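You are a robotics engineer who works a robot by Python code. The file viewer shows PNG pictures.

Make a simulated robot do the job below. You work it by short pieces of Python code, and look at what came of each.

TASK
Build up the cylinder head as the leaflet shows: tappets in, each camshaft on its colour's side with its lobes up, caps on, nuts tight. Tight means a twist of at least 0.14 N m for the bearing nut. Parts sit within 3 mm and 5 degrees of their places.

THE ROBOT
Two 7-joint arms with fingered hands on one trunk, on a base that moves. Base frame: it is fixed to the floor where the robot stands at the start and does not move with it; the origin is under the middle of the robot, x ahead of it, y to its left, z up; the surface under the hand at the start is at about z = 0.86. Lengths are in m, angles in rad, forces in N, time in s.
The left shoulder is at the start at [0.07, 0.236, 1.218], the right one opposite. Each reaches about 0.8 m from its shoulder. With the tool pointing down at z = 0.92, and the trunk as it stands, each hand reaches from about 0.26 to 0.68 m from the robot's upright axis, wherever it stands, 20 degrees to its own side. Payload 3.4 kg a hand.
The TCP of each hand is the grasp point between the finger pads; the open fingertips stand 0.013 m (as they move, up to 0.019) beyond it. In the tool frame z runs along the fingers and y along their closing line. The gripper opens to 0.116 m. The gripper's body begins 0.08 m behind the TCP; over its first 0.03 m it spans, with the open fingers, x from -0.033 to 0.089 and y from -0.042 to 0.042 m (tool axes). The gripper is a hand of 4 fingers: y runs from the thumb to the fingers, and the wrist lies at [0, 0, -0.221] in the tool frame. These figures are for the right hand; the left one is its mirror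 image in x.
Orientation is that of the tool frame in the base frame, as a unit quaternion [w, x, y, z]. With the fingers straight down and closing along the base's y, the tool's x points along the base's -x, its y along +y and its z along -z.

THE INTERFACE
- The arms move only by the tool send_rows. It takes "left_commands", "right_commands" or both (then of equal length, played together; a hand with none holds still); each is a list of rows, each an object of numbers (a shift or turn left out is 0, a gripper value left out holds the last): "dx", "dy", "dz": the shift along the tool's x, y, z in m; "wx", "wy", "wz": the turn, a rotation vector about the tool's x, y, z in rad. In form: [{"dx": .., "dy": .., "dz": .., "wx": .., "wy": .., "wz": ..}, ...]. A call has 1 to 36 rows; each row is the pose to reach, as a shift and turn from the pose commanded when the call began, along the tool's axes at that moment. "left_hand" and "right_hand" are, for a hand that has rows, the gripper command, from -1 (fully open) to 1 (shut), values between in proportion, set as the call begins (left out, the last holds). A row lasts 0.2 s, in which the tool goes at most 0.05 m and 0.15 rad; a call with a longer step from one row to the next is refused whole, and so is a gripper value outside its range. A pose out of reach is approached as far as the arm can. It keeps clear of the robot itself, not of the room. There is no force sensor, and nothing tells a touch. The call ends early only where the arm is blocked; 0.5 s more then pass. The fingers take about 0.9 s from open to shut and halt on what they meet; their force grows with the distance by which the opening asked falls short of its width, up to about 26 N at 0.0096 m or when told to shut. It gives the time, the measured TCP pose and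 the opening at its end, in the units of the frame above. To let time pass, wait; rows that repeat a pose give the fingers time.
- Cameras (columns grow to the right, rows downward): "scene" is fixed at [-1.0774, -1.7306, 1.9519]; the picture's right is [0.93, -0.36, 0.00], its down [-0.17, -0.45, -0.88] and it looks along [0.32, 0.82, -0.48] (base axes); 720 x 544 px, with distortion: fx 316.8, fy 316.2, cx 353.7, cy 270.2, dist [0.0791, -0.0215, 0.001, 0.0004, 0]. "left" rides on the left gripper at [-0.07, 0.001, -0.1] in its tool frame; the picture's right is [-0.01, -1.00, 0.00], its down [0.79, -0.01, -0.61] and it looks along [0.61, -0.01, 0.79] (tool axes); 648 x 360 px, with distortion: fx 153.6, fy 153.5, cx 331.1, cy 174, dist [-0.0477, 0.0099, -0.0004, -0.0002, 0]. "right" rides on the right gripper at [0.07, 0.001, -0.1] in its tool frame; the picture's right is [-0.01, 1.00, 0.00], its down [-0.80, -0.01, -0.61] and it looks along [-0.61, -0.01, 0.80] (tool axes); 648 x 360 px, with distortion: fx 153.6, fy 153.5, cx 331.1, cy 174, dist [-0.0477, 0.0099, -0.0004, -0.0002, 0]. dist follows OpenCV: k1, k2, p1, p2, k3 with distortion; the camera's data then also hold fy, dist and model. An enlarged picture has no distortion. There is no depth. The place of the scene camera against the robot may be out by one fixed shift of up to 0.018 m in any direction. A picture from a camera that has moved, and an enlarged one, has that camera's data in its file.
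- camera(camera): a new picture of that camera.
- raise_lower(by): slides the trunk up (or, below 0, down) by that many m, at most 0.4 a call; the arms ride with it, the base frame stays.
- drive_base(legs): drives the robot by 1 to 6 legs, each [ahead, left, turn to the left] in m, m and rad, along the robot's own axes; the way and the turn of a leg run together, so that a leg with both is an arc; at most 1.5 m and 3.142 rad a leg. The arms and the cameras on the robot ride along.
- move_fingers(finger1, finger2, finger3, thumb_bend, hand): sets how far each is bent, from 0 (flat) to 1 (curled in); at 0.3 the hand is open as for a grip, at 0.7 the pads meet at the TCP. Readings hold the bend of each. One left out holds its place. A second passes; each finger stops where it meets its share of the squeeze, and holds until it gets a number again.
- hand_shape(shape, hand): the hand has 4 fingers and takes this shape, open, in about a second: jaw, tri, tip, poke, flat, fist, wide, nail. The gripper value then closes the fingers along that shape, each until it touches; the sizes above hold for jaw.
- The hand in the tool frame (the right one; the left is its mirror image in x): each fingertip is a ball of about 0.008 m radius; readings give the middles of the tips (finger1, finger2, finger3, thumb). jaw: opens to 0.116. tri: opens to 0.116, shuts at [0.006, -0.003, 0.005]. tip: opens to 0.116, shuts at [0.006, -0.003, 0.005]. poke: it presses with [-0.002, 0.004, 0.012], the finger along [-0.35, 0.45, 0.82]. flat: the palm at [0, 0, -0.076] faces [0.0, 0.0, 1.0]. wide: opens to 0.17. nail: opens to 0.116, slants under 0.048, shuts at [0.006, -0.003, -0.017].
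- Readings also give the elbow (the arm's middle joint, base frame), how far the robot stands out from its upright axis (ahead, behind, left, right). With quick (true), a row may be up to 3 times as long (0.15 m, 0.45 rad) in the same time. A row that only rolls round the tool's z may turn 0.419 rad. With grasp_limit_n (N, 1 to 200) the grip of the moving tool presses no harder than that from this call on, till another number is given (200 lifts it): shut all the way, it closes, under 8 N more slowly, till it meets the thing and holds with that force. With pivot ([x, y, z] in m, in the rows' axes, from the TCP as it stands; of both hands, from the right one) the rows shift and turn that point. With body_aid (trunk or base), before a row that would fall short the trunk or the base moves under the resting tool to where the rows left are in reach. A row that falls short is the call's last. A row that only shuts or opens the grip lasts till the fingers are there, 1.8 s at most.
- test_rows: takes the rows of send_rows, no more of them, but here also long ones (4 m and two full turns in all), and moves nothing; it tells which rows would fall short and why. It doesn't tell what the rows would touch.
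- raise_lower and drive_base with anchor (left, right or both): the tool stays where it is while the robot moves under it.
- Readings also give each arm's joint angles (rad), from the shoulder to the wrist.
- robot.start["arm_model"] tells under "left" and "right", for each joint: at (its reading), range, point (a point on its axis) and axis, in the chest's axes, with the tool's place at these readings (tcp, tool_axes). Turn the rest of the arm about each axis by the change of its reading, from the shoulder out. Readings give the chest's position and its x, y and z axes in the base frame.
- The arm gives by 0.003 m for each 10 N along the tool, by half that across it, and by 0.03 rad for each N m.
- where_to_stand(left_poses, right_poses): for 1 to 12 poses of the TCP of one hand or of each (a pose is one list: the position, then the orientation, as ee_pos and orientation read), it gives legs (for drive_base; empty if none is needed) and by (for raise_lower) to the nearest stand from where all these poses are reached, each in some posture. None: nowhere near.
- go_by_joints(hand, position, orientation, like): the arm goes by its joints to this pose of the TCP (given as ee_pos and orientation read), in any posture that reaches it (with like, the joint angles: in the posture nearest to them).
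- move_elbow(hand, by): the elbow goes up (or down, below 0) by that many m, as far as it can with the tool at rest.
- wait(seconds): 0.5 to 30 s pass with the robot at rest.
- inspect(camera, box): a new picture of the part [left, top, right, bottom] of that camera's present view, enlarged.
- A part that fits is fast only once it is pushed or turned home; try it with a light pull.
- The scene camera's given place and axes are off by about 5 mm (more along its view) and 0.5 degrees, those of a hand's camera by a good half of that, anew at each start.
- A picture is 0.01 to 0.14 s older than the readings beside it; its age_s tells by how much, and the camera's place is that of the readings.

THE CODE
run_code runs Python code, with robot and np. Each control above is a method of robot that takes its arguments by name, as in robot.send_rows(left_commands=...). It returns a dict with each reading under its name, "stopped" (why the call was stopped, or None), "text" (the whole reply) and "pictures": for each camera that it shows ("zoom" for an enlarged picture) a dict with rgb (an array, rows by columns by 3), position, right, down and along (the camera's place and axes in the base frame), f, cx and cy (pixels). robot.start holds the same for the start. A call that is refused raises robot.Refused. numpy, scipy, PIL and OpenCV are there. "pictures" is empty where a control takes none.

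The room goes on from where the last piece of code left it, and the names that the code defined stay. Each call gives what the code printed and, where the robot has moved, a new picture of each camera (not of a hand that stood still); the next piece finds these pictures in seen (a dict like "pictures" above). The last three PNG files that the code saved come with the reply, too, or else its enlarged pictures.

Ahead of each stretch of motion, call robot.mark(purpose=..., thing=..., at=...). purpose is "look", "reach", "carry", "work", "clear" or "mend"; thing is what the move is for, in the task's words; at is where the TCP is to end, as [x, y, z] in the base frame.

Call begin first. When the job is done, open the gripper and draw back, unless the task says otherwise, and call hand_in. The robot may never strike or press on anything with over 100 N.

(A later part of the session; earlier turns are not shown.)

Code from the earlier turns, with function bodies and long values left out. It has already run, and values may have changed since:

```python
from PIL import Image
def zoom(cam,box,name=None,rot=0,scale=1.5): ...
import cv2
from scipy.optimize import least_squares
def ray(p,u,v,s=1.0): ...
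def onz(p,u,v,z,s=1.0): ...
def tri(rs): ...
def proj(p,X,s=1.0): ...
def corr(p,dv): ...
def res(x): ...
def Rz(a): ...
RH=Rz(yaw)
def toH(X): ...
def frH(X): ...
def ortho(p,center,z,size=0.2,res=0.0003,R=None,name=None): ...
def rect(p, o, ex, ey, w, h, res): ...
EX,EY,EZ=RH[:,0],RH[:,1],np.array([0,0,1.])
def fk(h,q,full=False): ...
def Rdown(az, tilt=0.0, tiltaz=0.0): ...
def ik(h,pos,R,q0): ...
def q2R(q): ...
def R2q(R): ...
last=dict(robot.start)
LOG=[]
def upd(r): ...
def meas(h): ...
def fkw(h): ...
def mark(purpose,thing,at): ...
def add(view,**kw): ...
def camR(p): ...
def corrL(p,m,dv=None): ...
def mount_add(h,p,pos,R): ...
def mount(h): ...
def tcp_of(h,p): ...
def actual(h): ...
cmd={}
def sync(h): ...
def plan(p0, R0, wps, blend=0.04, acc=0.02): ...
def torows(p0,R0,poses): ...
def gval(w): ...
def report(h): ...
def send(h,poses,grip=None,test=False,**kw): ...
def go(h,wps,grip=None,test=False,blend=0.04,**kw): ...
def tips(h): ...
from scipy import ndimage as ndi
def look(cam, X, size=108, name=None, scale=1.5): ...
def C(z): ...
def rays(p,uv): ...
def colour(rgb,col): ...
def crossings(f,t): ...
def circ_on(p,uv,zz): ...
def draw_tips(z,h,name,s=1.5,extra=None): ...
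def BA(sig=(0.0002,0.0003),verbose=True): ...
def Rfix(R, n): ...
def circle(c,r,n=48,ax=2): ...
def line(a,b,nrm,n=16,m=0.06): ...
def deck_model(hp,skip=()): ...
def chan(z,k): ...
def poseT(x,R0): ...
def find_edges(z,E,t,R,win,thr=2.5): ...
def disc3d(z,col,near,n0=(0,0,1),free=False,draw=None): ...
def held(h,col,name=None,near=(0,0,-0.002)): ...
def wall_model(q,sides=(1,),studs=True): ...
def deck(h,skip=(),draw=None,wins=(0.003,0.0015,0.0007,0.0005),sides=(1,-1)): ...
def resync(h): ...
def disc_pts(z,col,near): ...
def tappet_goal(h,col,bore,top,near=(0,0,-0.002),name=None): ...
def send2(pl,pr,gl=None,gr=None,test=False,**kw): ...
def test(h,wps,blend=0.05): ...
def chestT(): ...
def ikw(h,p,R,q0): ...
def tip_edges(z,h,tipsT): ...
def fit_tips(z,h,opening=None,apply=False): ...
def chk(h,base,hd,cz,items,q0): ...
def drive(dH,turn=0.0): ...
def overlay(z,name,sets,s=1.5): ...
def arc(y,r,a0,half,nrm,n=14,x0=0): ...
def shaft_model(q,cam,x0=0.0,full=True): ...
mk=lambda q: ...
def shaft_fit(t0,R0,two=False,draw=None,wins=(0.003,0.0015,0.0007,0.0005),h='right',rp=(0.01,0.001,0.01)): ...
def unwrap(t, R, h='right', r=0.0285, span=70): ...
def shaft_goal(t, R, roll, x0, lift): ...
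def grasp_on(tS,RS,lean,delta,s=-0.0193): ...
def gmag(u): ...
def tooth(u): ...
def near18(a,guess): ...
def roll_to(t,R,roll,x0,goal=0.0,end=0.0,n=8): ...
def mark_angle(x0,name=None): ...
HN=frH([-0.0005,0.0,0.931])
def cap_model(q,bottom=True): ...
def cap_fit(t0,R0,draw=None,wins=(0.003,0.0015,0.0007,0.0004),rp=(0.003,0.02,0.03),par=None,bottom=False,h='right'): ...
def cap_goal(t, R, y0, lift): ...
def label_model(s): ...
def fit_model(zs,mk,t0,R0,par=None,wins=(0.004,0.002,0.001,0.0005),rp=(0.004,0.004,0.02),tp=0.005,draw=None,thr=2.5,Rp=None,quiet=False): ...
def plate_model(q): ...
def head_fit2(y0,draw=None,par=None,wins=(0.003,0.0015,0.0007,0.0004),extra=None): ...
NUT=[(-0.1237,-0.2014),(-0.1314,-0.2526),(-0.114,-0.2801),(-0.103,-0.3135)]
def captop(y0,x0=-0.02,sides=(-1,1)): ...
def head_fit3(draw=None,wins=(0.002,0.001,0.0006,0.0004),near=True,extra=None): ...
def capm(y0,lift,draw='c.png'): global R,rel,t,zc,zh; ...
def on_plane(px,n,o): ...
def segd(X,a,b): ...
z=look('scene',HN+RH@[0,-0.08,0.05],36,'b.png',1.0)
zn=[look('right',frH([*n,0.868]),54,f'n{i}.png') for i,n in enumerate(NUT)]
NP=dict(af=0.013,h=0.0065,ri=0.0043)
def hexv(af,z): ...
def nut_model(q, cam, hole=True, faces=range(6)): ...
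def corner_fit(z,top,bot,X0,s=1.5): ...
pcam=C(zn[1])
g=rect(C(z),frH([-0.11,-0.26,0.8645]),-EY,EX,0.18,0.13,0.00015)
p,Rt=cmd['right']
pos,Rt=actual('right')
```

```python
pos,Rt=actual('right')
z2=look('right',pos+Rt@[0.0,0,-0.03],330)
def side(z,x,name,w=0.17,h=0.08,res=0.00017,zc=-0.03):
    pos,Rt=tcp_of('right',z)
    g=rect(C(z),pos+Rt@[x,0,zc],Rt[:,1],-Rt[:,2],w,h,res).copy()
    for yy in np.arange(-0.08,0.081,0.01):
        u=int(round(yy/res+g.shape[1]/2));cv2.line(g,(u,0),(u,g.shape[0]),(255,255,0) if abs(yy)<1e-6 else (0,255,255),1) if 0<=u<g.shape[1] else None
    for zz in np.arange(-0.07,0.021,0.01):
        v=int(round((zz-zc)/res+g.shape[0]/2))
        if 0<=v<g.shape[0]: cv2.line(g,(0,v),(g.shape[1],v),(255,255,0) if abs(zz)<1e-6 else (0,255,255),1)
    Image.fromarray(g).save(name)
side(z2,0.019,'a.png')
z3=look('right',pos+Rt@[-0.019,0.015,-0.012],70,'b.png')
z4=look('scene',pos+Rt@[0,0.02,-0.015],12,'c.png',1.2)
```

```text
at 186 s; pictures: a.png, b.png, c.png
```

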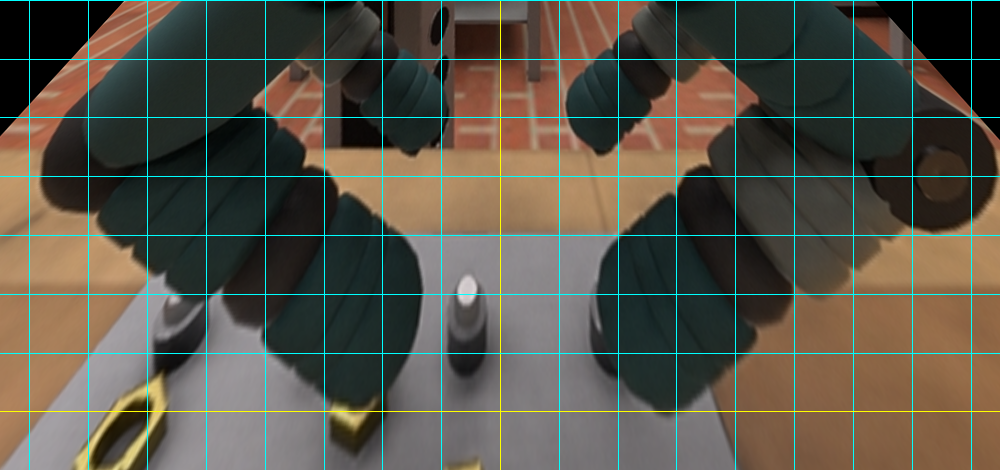

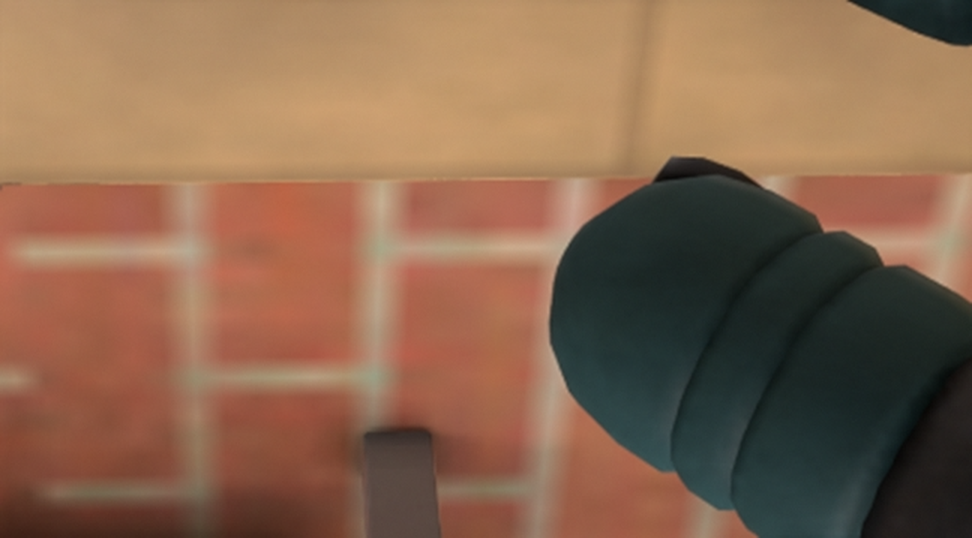

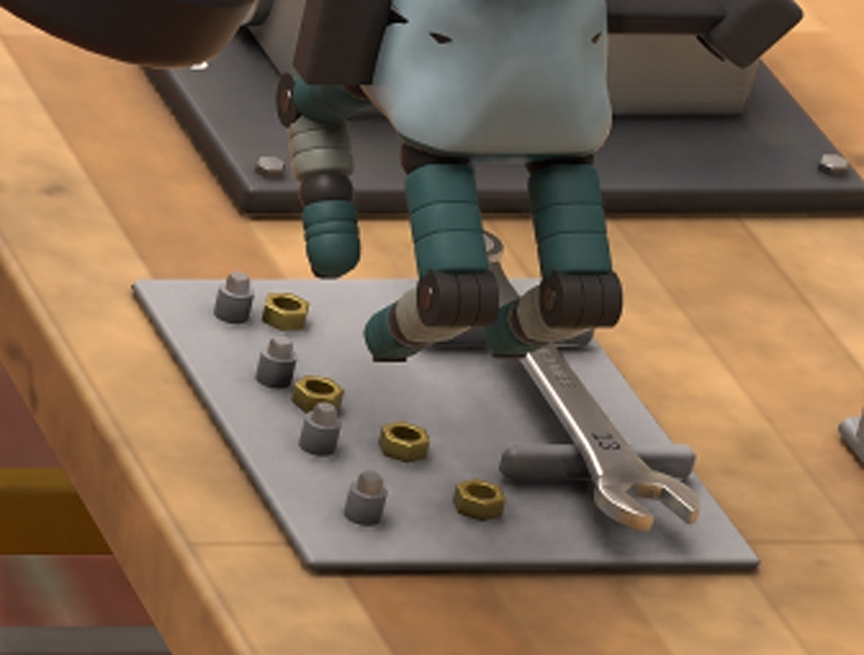

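```python
def nut_fit(X0,a0=None,draw=None,R0=None,size=54,wins=(0.002,0.001,0.0005,0.0003),rp=(0.002,0.002,0.3),par=None,quiet=False,h='right',hole=False,tp=0.005):
    z=look(h,X0,size);cam=C(z)['position']
    best=None
    for a in([a0] if (a0 is not None or R0 is not None) else [0,20,40]):
        Rr=RH@Rz(np.radians(a)) if R0 is None else R0
        t_,R_=np.array(X0),Rr
        for w in(wins[:2],wins[2:]):
            cl=R_.T@(cam-t_)
            t_,R_,q=fit_model([z],lambda q:nut_model({**NP,**q},cl),t_,R_,par,wins=w,rp=rp,Rp=Rr,quiet=True,thr=4,tp=tp)
        E=nut_model({**NP,**q},R_.T@(cam-t_));e=find_edges(z,E,t_,R_,0.0004,4);X=np.vstack([k[0] for k in E])@R_.T+t_
        r=np.abs(((proj(C(z),X[e[:,0].astype(int)])-e[:,1:3])*e[:,3:5]).sum(1)/e[:,5]) if len(e) else np.array([1.])
        sc=(r<0.0001).sum()
        if best is None or sc>best[0]: best=(sc,t_,R_,q,X,len(X))
    sc,t_,R_,q,X,n=best;e=RH.T@R_
    if not quiet: print('nut inl',sc,'/',n,'H',np.round(toH(t_)*1000,2),'corner az',round(np.degrees(np.arctan2(e[1,0],e[0,0]))%60,1),'axis',np.round(np.degrees(e[:2,2]),2),q)
    if draw: overlay(z,draw,[(X,(0,255,0)),(hexv(NP['af'],0)@R_.T+t_,(255,0,0)),(circle([0,0,0],NP['ri'],24)[0]@R_.T+t_,(0,255,255))])
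    return t_,R_,z
NP['h']=0.0064
N1=nut_fit(frH([-0.1257,-0.2016,0.8713]),draw='a.png')
N3=nut_fit(frH([-0.116,-0.2809,0.8713]),21.7,par={'h':0.0064})
N4=nut_fit(frH([-0.1046,-0.3149,0.8713]),22.8,draw='b.png',par={'h':0.0064})
zr=look('right',frH([-0.085,-0.26,0.87]),300)
g=rect(C(zr),frH([-0.095,-0.265,0.877]),-EY,EX,0.22,0.13,0.0002);Image.fromarray(g).save('c.png')
```

```text
nut inl 53 / 72 H [-128.44 -198.86  867.43] corner az 3.5 axis [-0.02 -0.01] {}
nut inl 42 / 72 H [-120.1  -280.59  863.05] corner az 21.7 axis [-0.   -0.01] {'h': np.float64(0.007382911829611709)}
nut inl 71 / 72 H [-104.85 -314.9   872.55] corner az 22.7 axis [ 0. -0.] {'h': np.float64(0.005881980683430427)}
at 186 s; pictures: a.png, b.png, c.png
```

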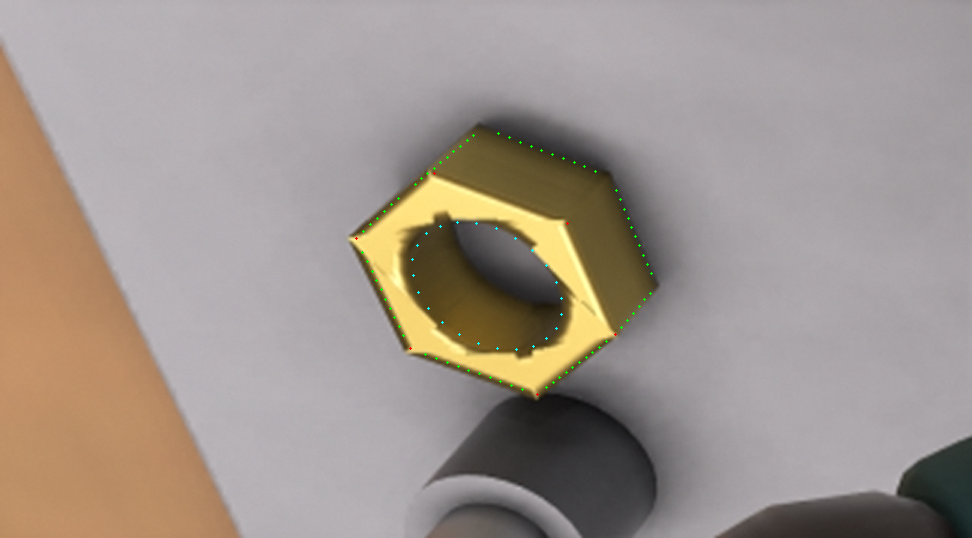

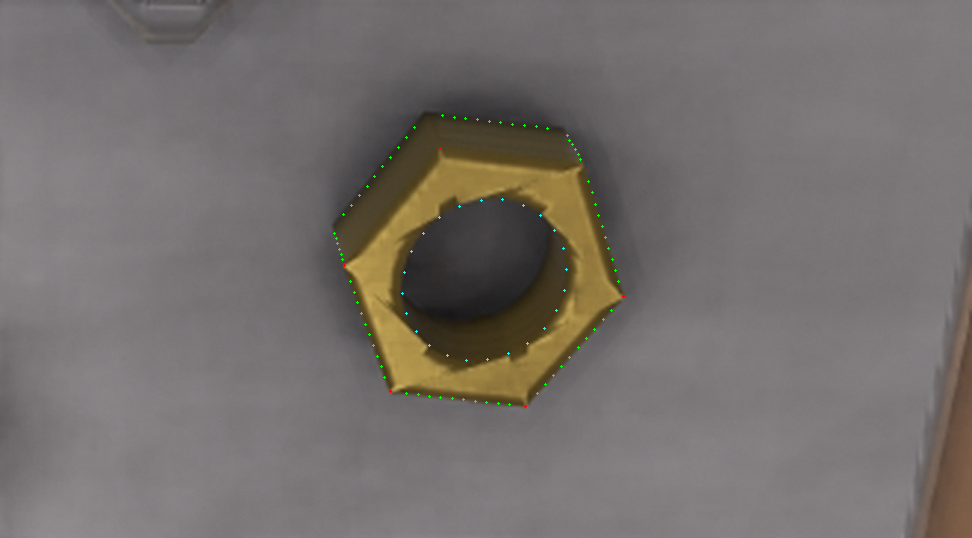

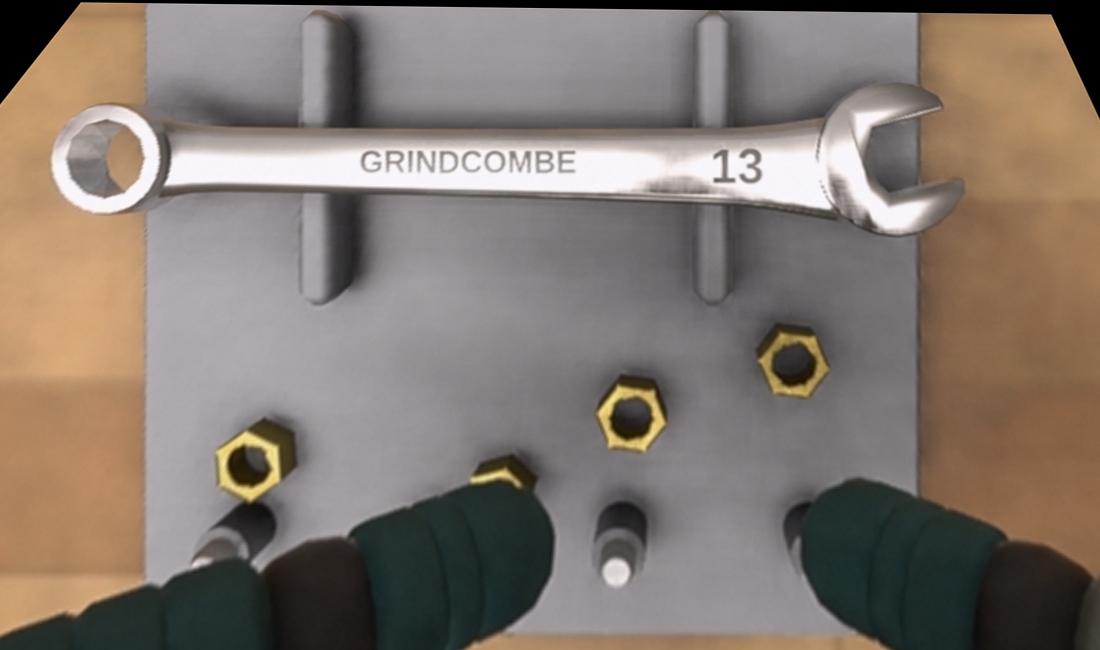

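```python
_chan0=chan
def chan(z,k):
    if k=='chroma':
        cache=z.setdefault('_c',{})
        if k not in cache:
            a=ndi.gaussian_filter(z['rgb'].astype(float),(0.6,0.6,0));cache[k]=ndi.gaussian_filter(-100*(a[...,0]-a[...,2])/(a[...,0]+a[...,2]+15),0.6)
        return cache[k]
    return _chan0(z,k)
_nm0=nut_model
def nut_model(q,cam,**k): return [(a,b,'chroma') for a,b,c in _nm0(q,cam,**k)]
NP['h']=0.0065
NT={}
for i,(n,a) in enumerate([((-0.1257,-0.2016),3.5),None,((-0.116,-0.2809),21.7),((-0.1046,-0.3149),22.8)][:1]+[((-0.116,-0.2809),21.7),((-0.1046,-0.3149),22.8)]):
    t_,R_,z=nut_fit(frH([*n,0.8715]),a,draw='a.png' if i==0 else None);o=C(z)['position'];X=o+(t_-o)*(0.8715-o[2])/(t_[2]-o[2]);print('  on plane',toH(X))
NT={1:(-0.1260,-0.2012,3.5),2:(-0.1336,-0.2528,45.5),3:(-0.116,-0.2809,21.7),4:(-0.1048,-0.3149,22.8)}
def cyl(x,y,r,z0,z1):
    a=np.radians(np.arange(0,360,15));return np.vstack([np.stack([x+r*np.cos(a),y+r*np.sin(a),np.full_like(a,zz)],1) for zz in np.linspace(z0,z1,4)])
def box(x0,x1,y0,y1,z0,z1): return np.array([[x,y,zz] for x in np.linspace(x0,x1,max(2,int(abs(x1-x0)/0.002))) for y in np.linspace(y0,y1,max(2,int(abs(y1-y0)/0.002))) for zz in(z0,z1)])
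OB={'peg%d'%(i+1):np.vstack([cyl(-0.1412,y,0.0055,0.865,0.875),cyl(-0.1412,y,0.0037,0.875,0.882)]) for i,y in enumerate((-0.1985,-0.2385,-0.2785,-0.3185))}
OB['ribs']=np.vstack([box(-0.0905,-0.032,y-0.004,y+0.004,0.868,0.875) for y in(-0.218,-0.298)])
OB['span']=np.vstack([box(-0.070,-0.055,-0.32,-0.188,0.875,0.880),cyl(-0.062,-0.334,0.0155,0.874,0.881),cyl(-0.062,-0.178,0.0115,0.875,0.890)])
def finger_caps(shape,gap):
    y=gap/2+0.008
    P_=[(y,0.0,0.0082),(y+0.0155,0.0115,0.0088),(y+0.044,0.028,0.011)] if shape=='nail' else [(y,0,0.0082),(y+0.0112,0.016,0.0088),(y+0.029,0.044,0.011)]
    return P_
def clear(k,az,pair,shape,gap,gone=(),tilt=0):
    x,y,_=NT[k];R_=RH.T@Rdown(az);ob=dict(OB);out=[]
    for j in NT:
        if j!=k and j not in gone: ob['n%d'%j]=cyl(NT[j][0],NT[j][1],0.0075,0.866,0.8715)
    for dx in(0,-pair*0.038):
        for s in(1,-1):
            Q=[(np.array([x,y,0.865+0.0082+hh])+R_@[dx,s*yy,0],r) for yy,hh,r in finger_caps(shape,gap)]
            for nm,X in ob.items(): out.append((min(segd(X,Q[0][0],Q[1][0])-0.0085,segd(X,Q[1][0],Q[2][0])-0.0095),nm))
    return min(out)
for k in NT:
    for shape in('nail','jaw'):
        print(k,shape,end=': ')
        for az in (NT[k][2]+np.arange(6)*60+180)%360-180:
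            c,nm=clear(k,az,1,shape,0.021);c2_,nm2=clear(k,az,1,shape,0.021,gone=(1,2,3,4));print(f'{az:.0f}:{c*1000:.1f}{nm}/{c2_*1000:.1f}',end='  ')
        print()
```

```text
nut inl 65 / 72 H [-127.44 -199.98  869.59] corner az 3.3 axis [-0.02 -0.  ] {}
  on plane [-0.1265 -0.2012  0.8715]
nut inl 54 / 72 H [-116.99 -281.02  870.27] corner az 21.4 axis [-0.01 -0.  ] {}
  on plane [-0.1164 -0.2811  0.8715]
nut inl 63 / 72 H [-105.48 -315.2   870.96] corner az 22.9 axis [0.01 0.  ] {}
  on plane [-0.1053 -0.3151  0.8715]
1 nail: 4:4.7peg2/4.7  64:-7.0peg1/-7.0  124:-7.9ribs/-7.9  -176:-7.9ribs/-7.9  -116:-9.1span/-9.1  -56:-0.9peg1/-0.9  
1 jaw: 4:7.1peg2/7.1  64:-7.4peg1/-7.4  124:-8.4ribs/-8.4  -176:-7.7ribs/-7.7  -116:-7.4peg1/-7.4  -56:-0.9peg1/-0.9  
2 nail: 46:-7.1peg2/-7.1  106:-4.6n3/2.0  166:-8.5peg3/-8.5  -134:-7.1peg2/-7.1  -74:-5.4n1/6.0  -14:-8.5peg3/-8.5  
2 jaw: 46:-7.4peg2/-7.4  106:-4.6n3/2.0  166:-8.3peg3/-8.3  -134:-7.4peg2/-7.4  -74:-5.4n1/6.0  -14:-8.3peg3/-8.3  
3 nail: 22:-8.0peg4/-8.0  82:-8.0peg4/-8.0  142:-7.7span/-7.7  -158:-7.8span/-7.8  -98:-8.3peg2/-8.3  -38:-5.5peg2/-5.5  
3 jaw: 22:-8.1peg4/-8.1  82:-8.2peg4/-8.2  142:-6.9span/-6.9  -158:-6.4span/-6.4  -98:-8.1peg3/-8.1  -38:-5.7peg2/-5.7  
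4 nail: 23:-5.3peg4/-5.3  83:-5.3span/-5.3  143:-8.2span/-8.2  -157:-8.3span/-8.3  -97:-6.9span/-6.9  -37:-7.1ribs/-7.1  
4 jaw: 23:-5.3peg4/-5.3  83:-0.3span/-0.3  143:-7.7span/-7.7  -157:-8.0span/-8.0  -97:-6.4n3/-2.7  -37:-6.3n3/-6.3
at 186 s; pictures: a.png
```

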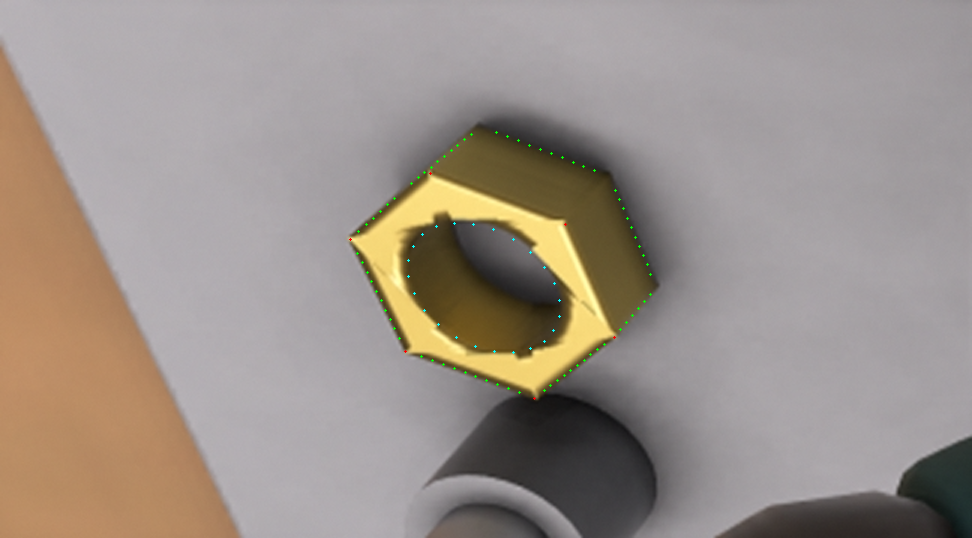

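```python
NT={1:(-0.1263,-0.2012,3.4),2:(-0.1338,-0.2528,45.5),3:(-0.1162,-0.281,21.6),4:(-0.105,-0.315,22.8)}
for k,gone in((3,(1,2)),(3,(1,2,4)),(4,(1,2)),(4,(1,2,3))):
    for shape in('nail','jaw'):
        o=[]
        for az in range(-180,180,4):
            c,nm=clear(k,az,1,shape,0.020,gone=gone);dl=(az-NT[k][2]+30)%60-30
            if c>-0.002: o.append(f'{az}({dl:+.0f}):{c*1000:.1f}{nm}')
        print(k,gone,shape,' '.join(o))
```

```text
3 (1, 2) nail -64(-26):-0.8peg3 -60(-22):0.7peg3 -56(-18):2.1peg3 -52(-14):2.0peg2 -48(-10):-0.7peg2 -4(-26):-1.0peg2 0(-22):0.7peg4 4(-18):-2.0peg4 48(+26):-1.1ribs 52(-30):-1.9ribs
3 (1, 2) jaw -64(-26):-0.7peg3 -60(-22):0.7peg3 -56(-18):2.1peg3 -52(-14):2.0peg2 -48(-10):-0.7peg2 -12(+26):-0.8peg2 -8(-30):1.4peg2 -4(-26):3.7n4 0(-22):2.9n4 4(-18):1.7peg4 8(-14):-0.7peg4 48(+26):-0.6peg4 52(-30):-0.5peg3 56(-26):-1.8peg3
3 (1, 2, 4) nail -64(-26):-0.8peg3 -60(-22):0.7peg3 -56(-18):2.1peg3 -52(-14):2.0peg2 -48(-10):-0.7peg2 -4(-26):-1.0peg2 0(-22):0.7peg4 4(-18):-2.0peg4 48(+26):-1.1ribs 52(-30):-1.9ribs
3 (1, 2, 4) jaw -64(-26):-0.7peg3 -60(-22):0.7peg3 -56(-18):2.1peg3 -52(-14):2.0peg2 -48(-10):-0.7peg2 -12(+26):-0.8peg2 -8(-30):1.4peg2 -4(-26):4.1peg2 0(-22):4.3peg4 4(-18):1.7peg4 8(-14):-0.7peg4 48(+26):-0.6peg4 52(-30):-0.5peg3 56(-26):-1.8peg3
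4 (1, 2) nail 12(-11):-0.7n3
4 (1, 2) jaw 0(-23):-1.3peg3 4(-19):0.6peg3 8(-15):1.5n3 12(-11):0.2peg4 48(+25):-1.8peg4 52(+29):-0.2span 56(-27):-1.1span 60(-23):-1.6span 64(-19):-1.6span 68(-15):-1.8span 72(-11):-1.6span 76(-7):-1.0span 80(-3):-0.4span 84(+1):-0.1peg4 88(+5):-0.9peg4 92(+9):-1.4peg4
4 (1, 2, 3) nail 12(-11):-0.1peg3
4 (1, 2, 3) jaw -96(+1):-1.6span -92(+5):-0.9peg4 0(-23):-1.3peg3 4(-19):0.6peg3 8(-15):2.6peg4 12(-11):0.2peg4 48(+25):-1.8peg4 52(+29):-0.2span 56(-27):-1.1span 60(-23):-1.6span 64(-19):-1.6span 68(-15):-1.8span 72(-11):-1.6span 76(-7):-1.0span 80(-3):-0.4span 84(+1):-0.1peg4 88(+5):-0.9peg4 92(+9):-1.4peg4
at 186 s; pictures: none, as the robot has not moved
```

```python
print(clear(1,3.4,1,'nail',0.030))
ZP=0.865
n=frH([NT[1][0],NT[1][1],0.8715]);Rn=Rdown(NT[1][2])
g=np.array([n[0],n[1],ZP+0.0082])-Rn@[0.019,0,-0.0168]
mark('reach','bearing nut',g)
p,_=cmd['right']
wp=[(g+[0,0,0.04],Rn,0.035),(g+[0,0,0.012],None,0.012)]
if test('right',wp+[(g-[0,0,0.003],None)],0.015):
    go('right',wp,blend=0.015);tips('right')
    pos,Rt=actual('right')
    t,R,z=nut_fit(n,NT[1][2],draw='a.png');print('nut in tool',Rt.T@(t-pos)*1000)
    z2=look('right',pos+Rt@[0.019,0,-0.012],130,'b.png')
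    z1=look('scene',n+[0,0,0.01],26,'c.png',1.3)
```

```text
(np.float64(0.0042975072673313835), 'peg2')
8 every row is in reach
right t 187.9 H [-0.1454 -0.2013  0.8684] err mm [-0.1  1.1 -0. ] mrad [-0.8  2.8 -3.7] open 0.0222 q [1.611, 1.527, -2.159, 2.456, -2.011, 1.232, -0.253]
[[ 18.1  19.7 -16.9]
 [-18.9  19.1 -17. ]
 [-19.2 -19.  -16.8]
 [ 19.6 -19.7 -16.4]] [0.66, 0.67, 0.67, 0.48] 0.0222
nut inl 62 / 72 H [-124.4  -202.67  873.29] corner az 4.2 axis [ 0.01 -0.  ] {}
nut in tool [20.8565  2.5753 -4.9841]
at 188 s; pictures: scene, right, a.png, b.png, c.png
```

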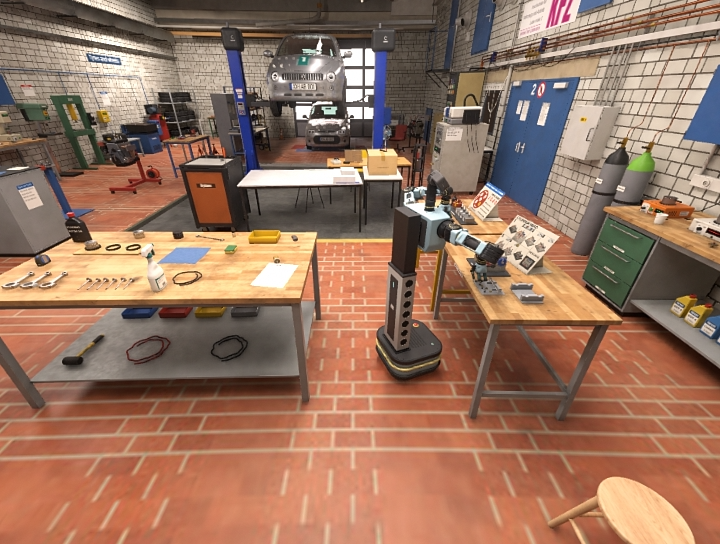

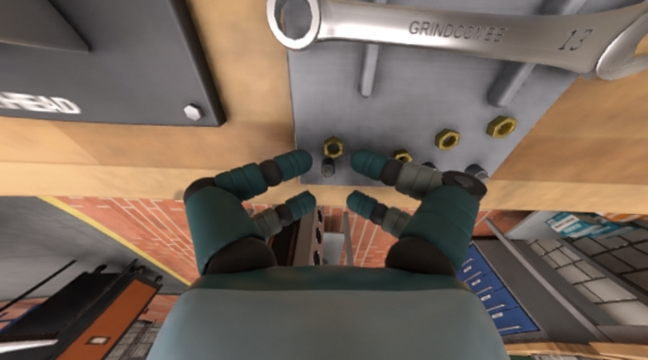

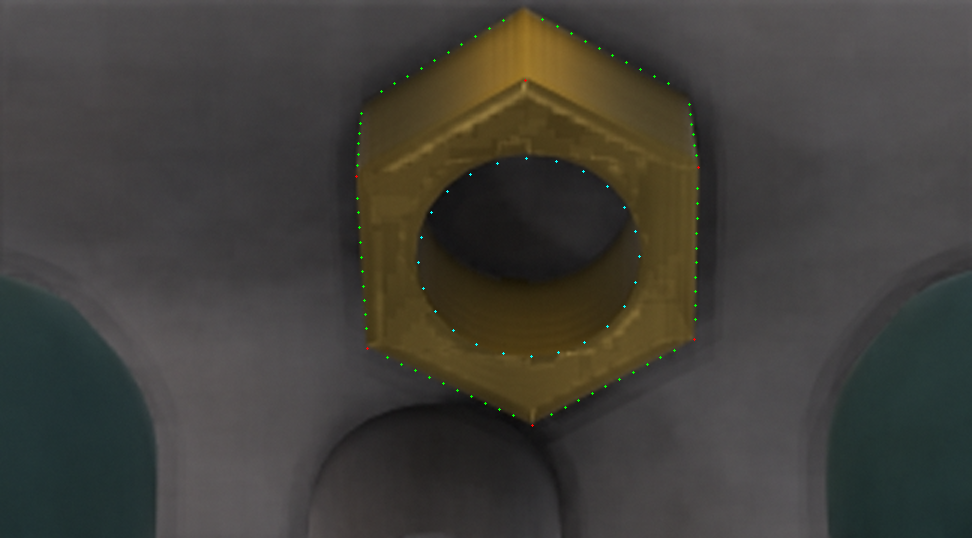

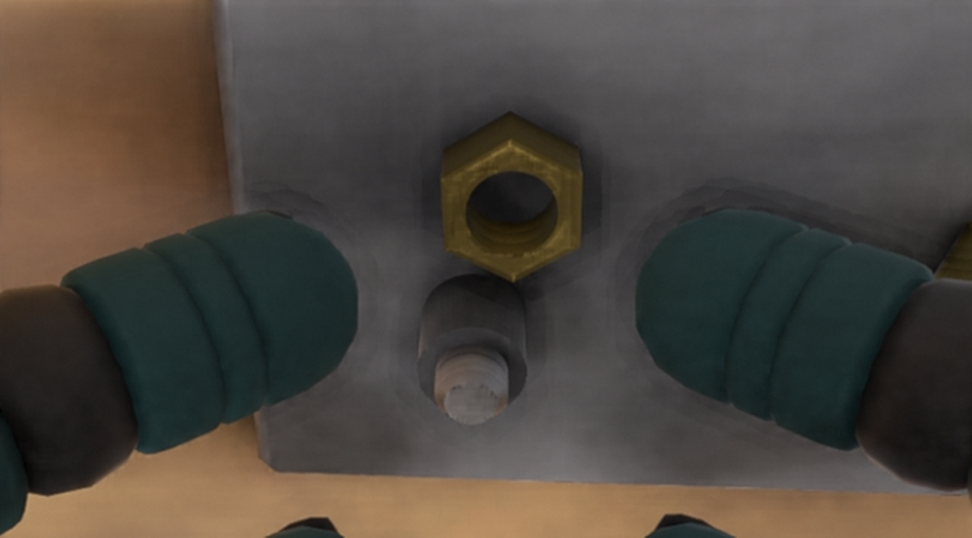

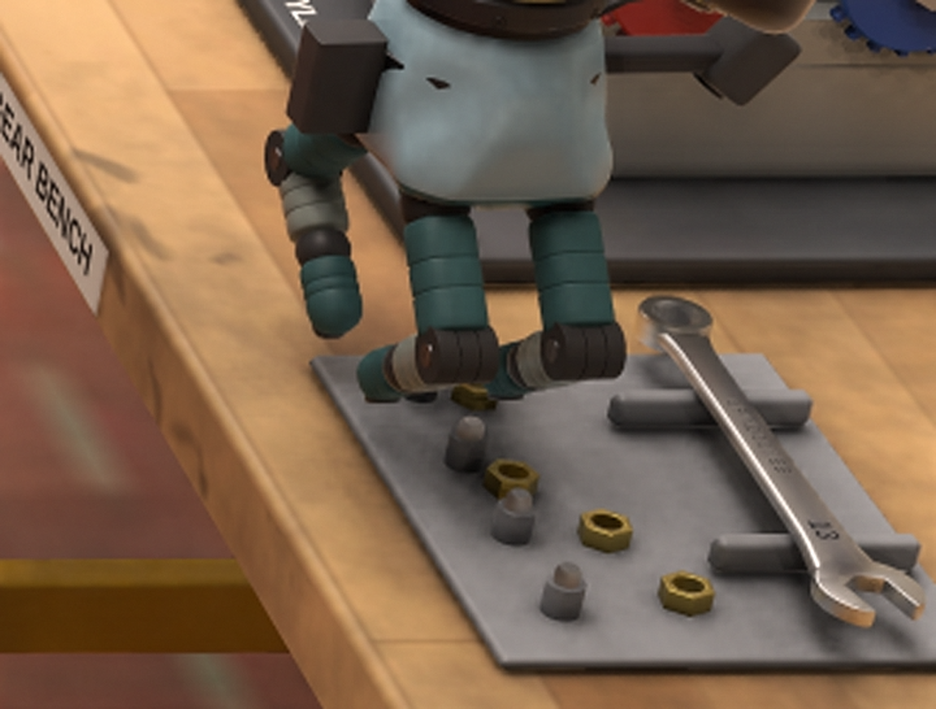

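```python
def near_tips(zt=None,draw=None,size=130):
    pos,Rt=actual('right');T=np.array(last['right_fingertips'])[[0,3]];zt=T[:,2].mean() if zt is None else zt
    z=look('right',pos+Rt@[0.019,0,zt+0.004],size);p=C(z);pos,Rt=tcp_of('right',z)
    a=ndi.gaussian_filter(z['rgb'].astype(float),(0.8,0.8,0));f=100*(a[...,1]-a[...,0])/(a[...,1]+a[...,0]+10);out=[];dr=[]
    for t in T:
        c=np.array([0.019,t[1]+0.001,zt]);rad=0.0076
        for it in range(3):
            X=pos+Rt@c;u=proj(p,X)[0];back=proj(p,X+Rt@np.array([0,np.sign(t[1])*0.8,-0.6])*0.005)[0];a0=np.arctan2(*(u-back)[::-1])
            rp=rad*p['f']/((X-p['position'])@p['along']);pts=[]
            for th in a0+np.radians(np.linspace(-75,75,31)):
                w=(0.45,0.25,0.15)[it];s=np.arange((1-w)*rp,(1+w)*rp,0.25);q=u+s[:,None]*[np.cos(th),np.sin(th)];v=ndi.map_coordinates(f,[q[:,1],q[:,0]],order=1,mode='nearest');g=v[:-4]-v[4:];j=np.argmax(g)
                if g[j]>2: pts.append(q[j+2])
            D=rays(p,np.array(pts))
            s=least_squares(lambda x:np.r_[np.linalg.norm(np.cross(pos+Rt@[x[0],x[1],zt]-p['position'],D),axis=1)-x[2],0.3*(x[2]-0.0076)],[c[0],c[1],rad],loss='cauchy',f_scale=0.00015,x_scale=0.001)
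            c=np.array([s.x[0],s.x[1],zt]);rad=s.x[2]
        out.append(np.r_[c,rad]);dr.append(pts)
    if draw:
        im=cv2.resize(z['rgb'],None,fx=1.5,fy=1.5,interpolation=cv2.INTER_CUBIC);im=np.clip(im*1.6,0,255).astype(np.uint8)
        for pts in dr:
            for u,v in pts: cv2.circle(im,(int(u*1.5),int(v*1.5)),1,(255,0,0),-1)
        Image.fromarray(im).save(draw)
    out=np.array(out);print('near tips seen',np.round(out*1000,2).tolist());return out
T_=near_tips(-0.0168,'a.png')
pos,Rt=actual('right');o=C(z)['position'];print('cam in tool',Rt.T@(o-pos))
for zz in(0.8733,0.8725,0.8715):
    X=o+(t-o)*(zz-o[2])/(t[2]-o[2]);print(zz,Rt.T@(X-pos)*1000)
print([np.round(np.array(L['right_ee_pos']),4) for L in LOG[-1:]],pos,cmd['right'][0])
```

```text
near tips seen [[18.31, 21.23, -16.8, 7.97], [18.53, -19.02, -16.8, 7.91]]
cam in tool [ 0.0717  0.0013 -0.1002]
0.8733 [20.862   2.5752 -4.9945]
0.8725 [20.4343  2.5856 -4.1932]
0.8715 [19.8997  2.5987 -3.1917]
[array([ 0.2994, -0.3781,  0.8674])] [ 0.298  -0.3784  0.8684] [ 0.2977 -0.3794  0.8684]
at 188 s; pictures: a.png
```

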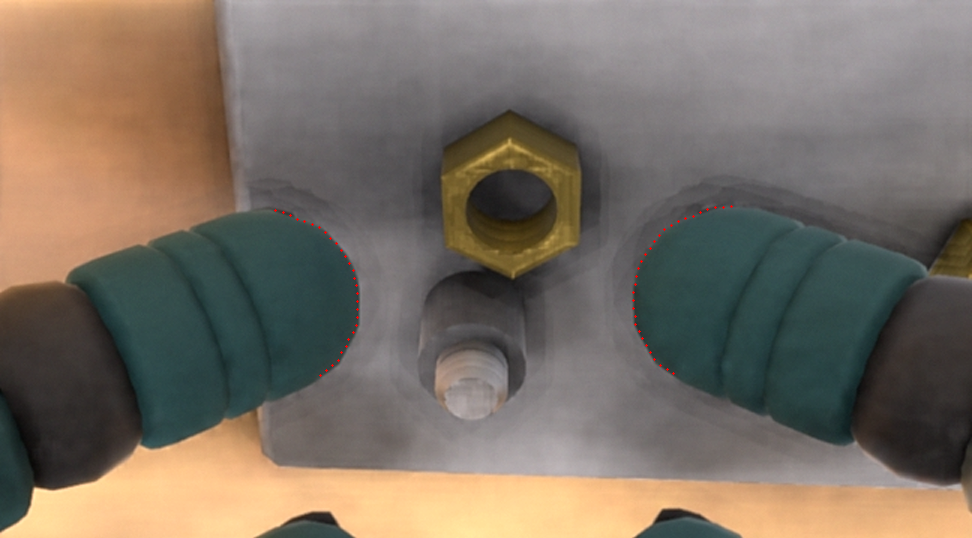

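```python
pos,Rt=sync('right');Rn=Rdown(4.2)
nutw=pos+Rt@[0.0203,0.0026,-0.0039]
g=nutw+[0,0,-0.0065+0.0082-0.0005]-Rn@[0.019,0.0011,-0.0176]
send('right',[(g+[0,0,0.008],Rn),(g+[0,0,0.003],Rn),(g,Rn)]);tips('right')
pos,Rt=actual('right')
t,R,z=nut_fit(nutw,4.2,draw='a.png',size=64);print('nut in tool',Rt.T@(t-pos)*1000)
T_=near_tips(-0.0176,'b.png')
z1=look('scene',n+[0,0,0.01],26,'c.png',1.3)
```

```text
right t 189.0 H [-0.1436 -0.2001  0.8569] err mm [0.4 2.9 1.1] mrad [ 1.  -4.2 -0.2] open 0.0222 q [1.583, 1.51, -2.173, 2.431, -2.049, 1.197, -0.258]
[[ 18.1  19.7 -16.9]
 [-18.9  19.1 -17. ]
 [-19.2 -19.  -16.8]
 [ 19.6 -19.7 -16.4]] [0.66, 0.67, 0.67, 0.48] 0.0222
nut inl 56 / 72 H [-124.72 -200.27  872.77] corner az 4.4 axis [0. 0.] {}
nut in tool [ 18.9106   1.5198 -15.8345]
near tips seen [[18.82, 21.05, -17.6, 8.01], [19.11, -18.5, -17.6, 7.82]]
at 189 s; pictures: scene, right, a.png, b.png, c.png
```

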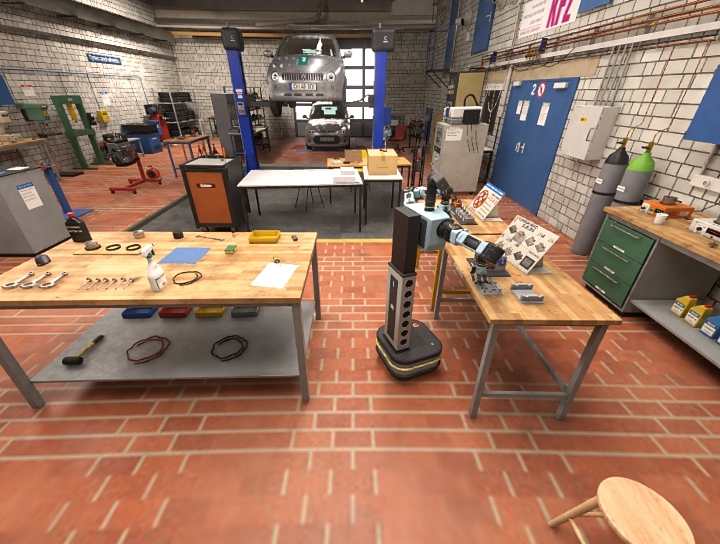

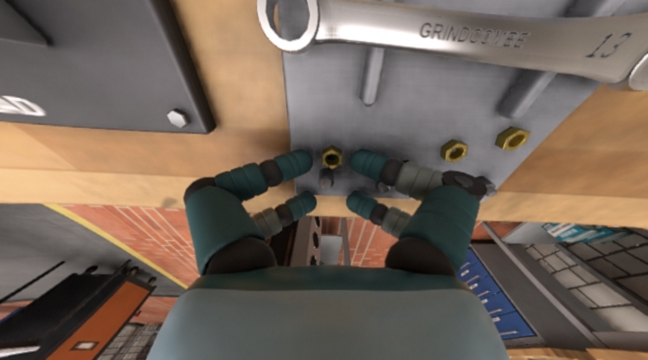

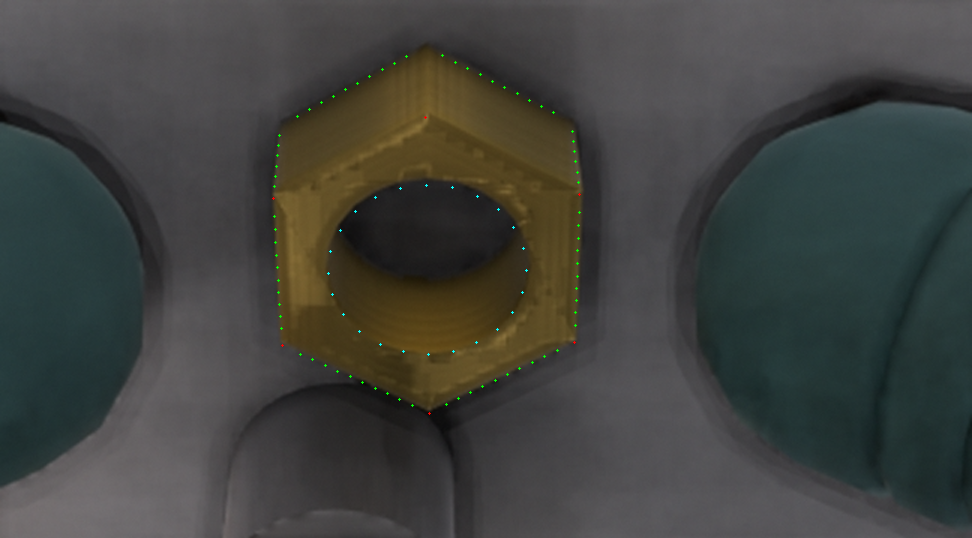

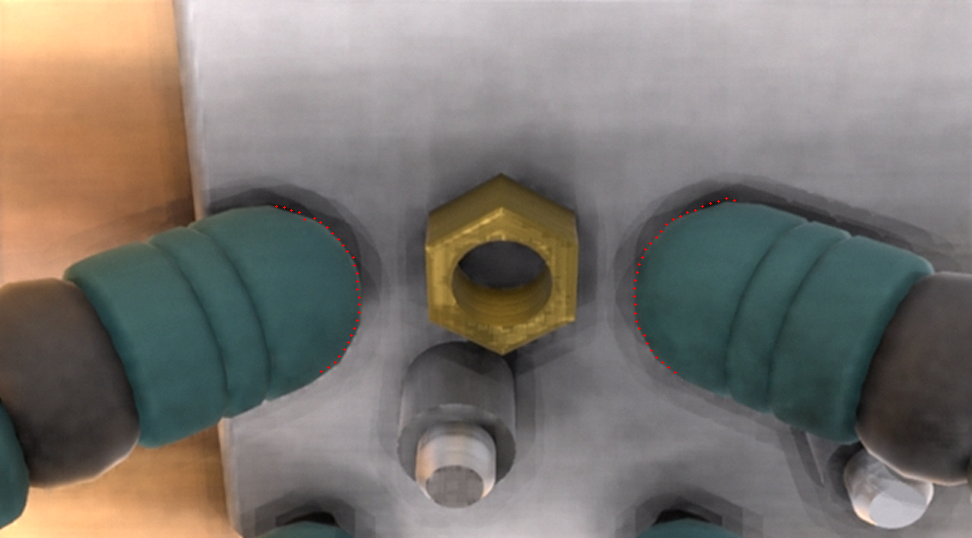

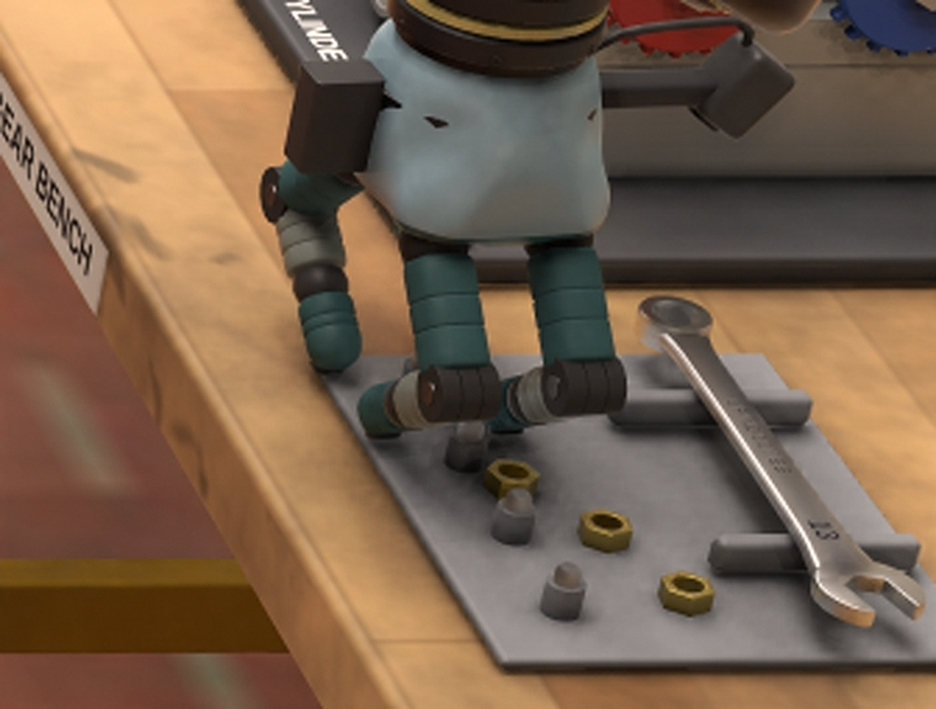

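```python
p,Rt=cmd['right']
send('right',[(p-[0,0,0.0006],Rt)],grip=1.0,grasp_limit_n=5);tips('right')
pos,Rt=actual('right')
t,R,z=nut_fit(pos+Rt@[0.0189,0.0012,-0.016],4.2,draw='a.png',size=64,rp=(0.1,0.1,0.3));print('nut in tool',Rt.T@(t-pos)*1000)
z2=look('right',pos+Rt@[0.01,0,-0.012],130,'b.png')
z1=look('left',n+[0,0,0.01],108,'c.png')
```

```text
right t 189.9 H [-0.1439 -0.1997  0.8562] err mm [0.1 3.3 1. ] mrad [ 1.5 -7.1  0.3] open 0.0064 q [1.581, 1.506, -2.175, 2.431, -2.054, 1.194, -0.255]
[[ 18.6  13.2 -17. ]
 [-19.2  10.7 -17.8]
 [-19.3 -11.1 -18. ]
 [ 19.5 -10.2 -17. ]] [0.72, 0.74, 0.74, 0.48] 0.0064
nut inl 36 / 72 H [-125.29 -199.71  872.06] corner az 3.8 axis [ 0.89 -0.62] {}
nut in tool [ 18.6701   1.3571 -15.675 ]
at 190 s; pictures: scene, right, a.png, b.png, c.png
```

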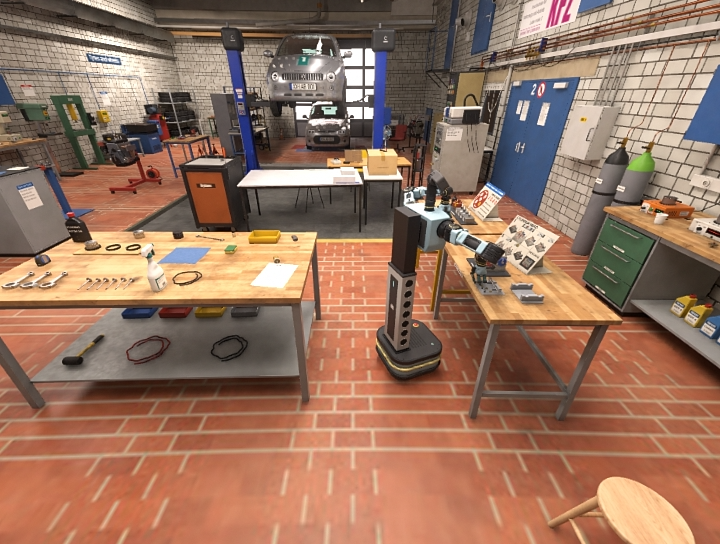

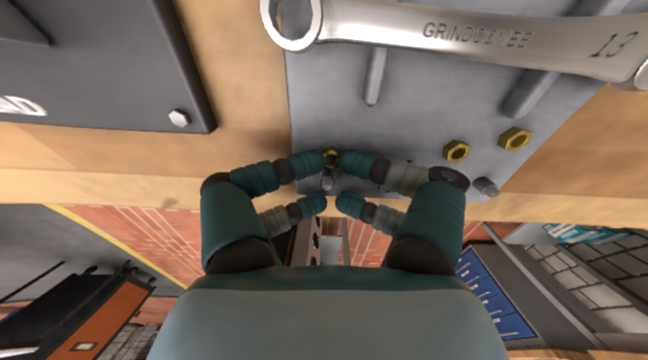

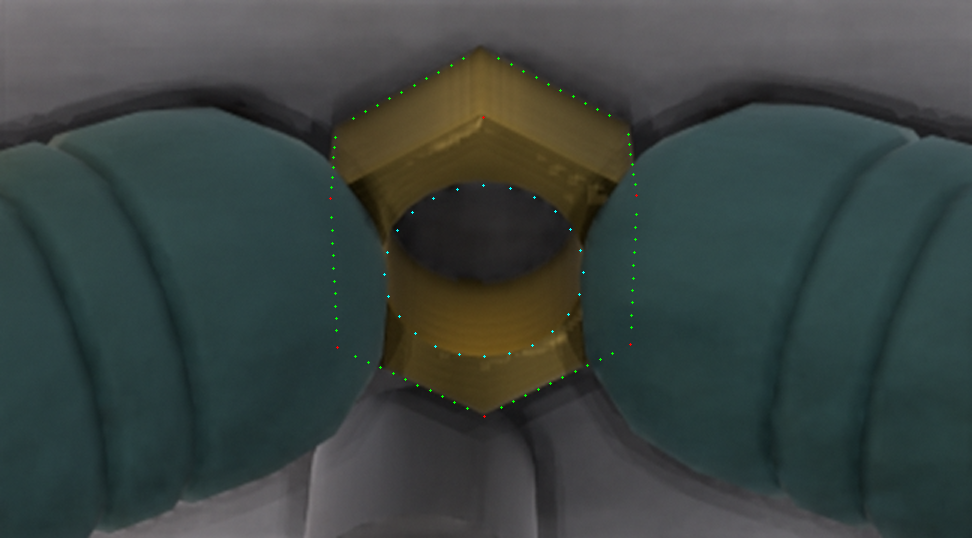

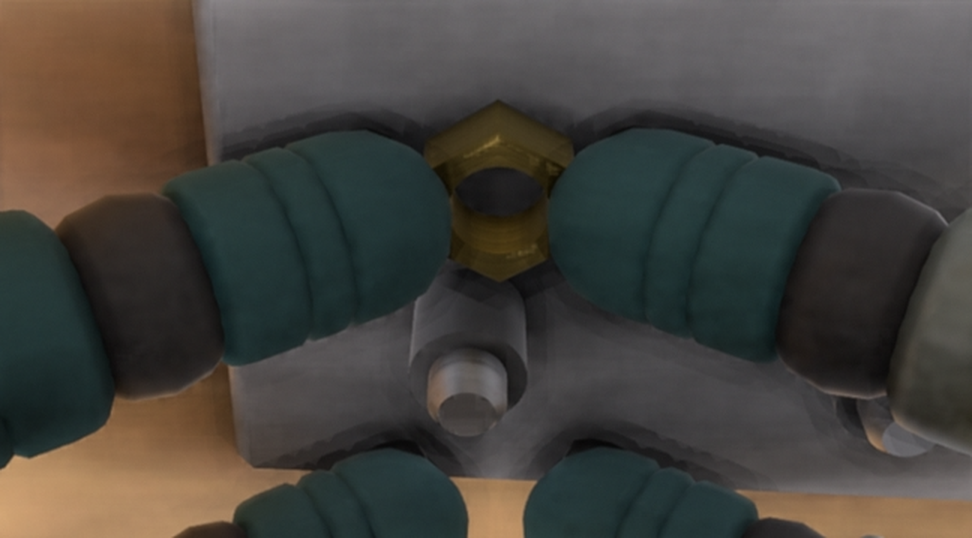

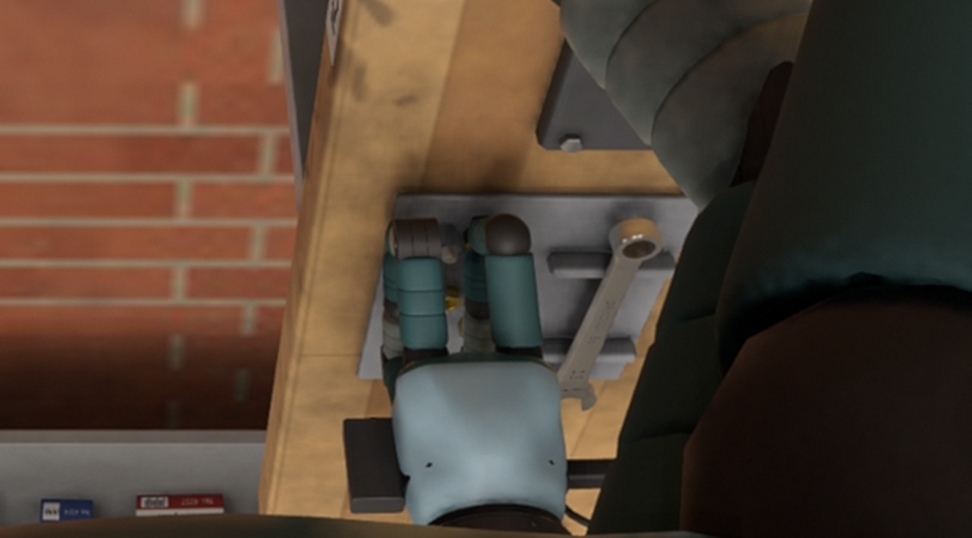

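```python
p,Rt=cmd['right']
mark('carry','bearing nut',HN+RH@[-0.045,0.062,0.046])
send('right',[(p+[0,0,dz],Rt) for dz in(0.005,0.013,0.021,0.029)]);tips('right')
pos,Rt=actual('right')
t,R,z=nut_fit(pos+Rt@[0.0187,0.0013,-0.0157],4.2,draw='a.png',size=64,rp=(0.1,0.1,0.3));print('nut in tool',Rt.T@(t-pos)*1000)
z2=look('right',pos+Rt@[0.01,0,-0.012],130,'b.png')
z1=look('left',t,108,'c.png')
```

```text
right t 191.3 H [-0.1431 -0.2014  0.8833] err mm [ 0.9  1.6 -0.9] mrad [-0.3 -6.6 -1.9] open 0.0 q [1.621, 1.566, -2.112, 2.487, -1.979, 1.278, -0.29]
[[ 19.3   6.6 -17.6]
 [-19.4   6.2 -17.5]
 [-19.5  -5.5 -17. ]
 [ 19.3  -5.4 -17.9]] [0.76, 0.76, 0.76, 0.54] 0.0
Traceback (most recent call last):
  File "code137", line 5, in <module>
    t,R,z=nut_fit(pos+Rt@[0.0187,0.0013,-0.0157],4.2,draw='a.png',size=64,rp=(0.1,0.1,0.3));print('nut in tool',Rt.T@(t-pos)*1000)
          ~~~~~~~^^^^^^^^^^^^^^^^^^^^^^^^^^^^^^^^^^^^^^^^^^^^^^^^^^^^^^^^^^^^^^^^^^^^^^^^^^
  File "code130", line 9, in nut_fit
    t_,R_,q=fit_model([z],lambda q:nut_model({**NP,**q},cl),t_,R_,par,wins=w,rp=rp,Rp=Rr,quiet=True,thr=4,tp=tp)
            ~~~~~~~~~^^^^^^^^^^^^^^^^^^^^^^^^^^^^^^^^^^^^^^^^^^^^^^^^^^^^^^^^^^^^^^^^^^^^^^^^^^^^^^^^^^^^^^^^^^^
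  File "code101", line 12, in fit_model
    s=least_squares(f,x,x_scale=0.001);x=s.x
  File "code101", line 10, in f
    r=np.concatenate(r);f.r=r
ValueError: need at least one array to concatenate
at 191 s; pictures: scene, right, 1948_zoom.png
```

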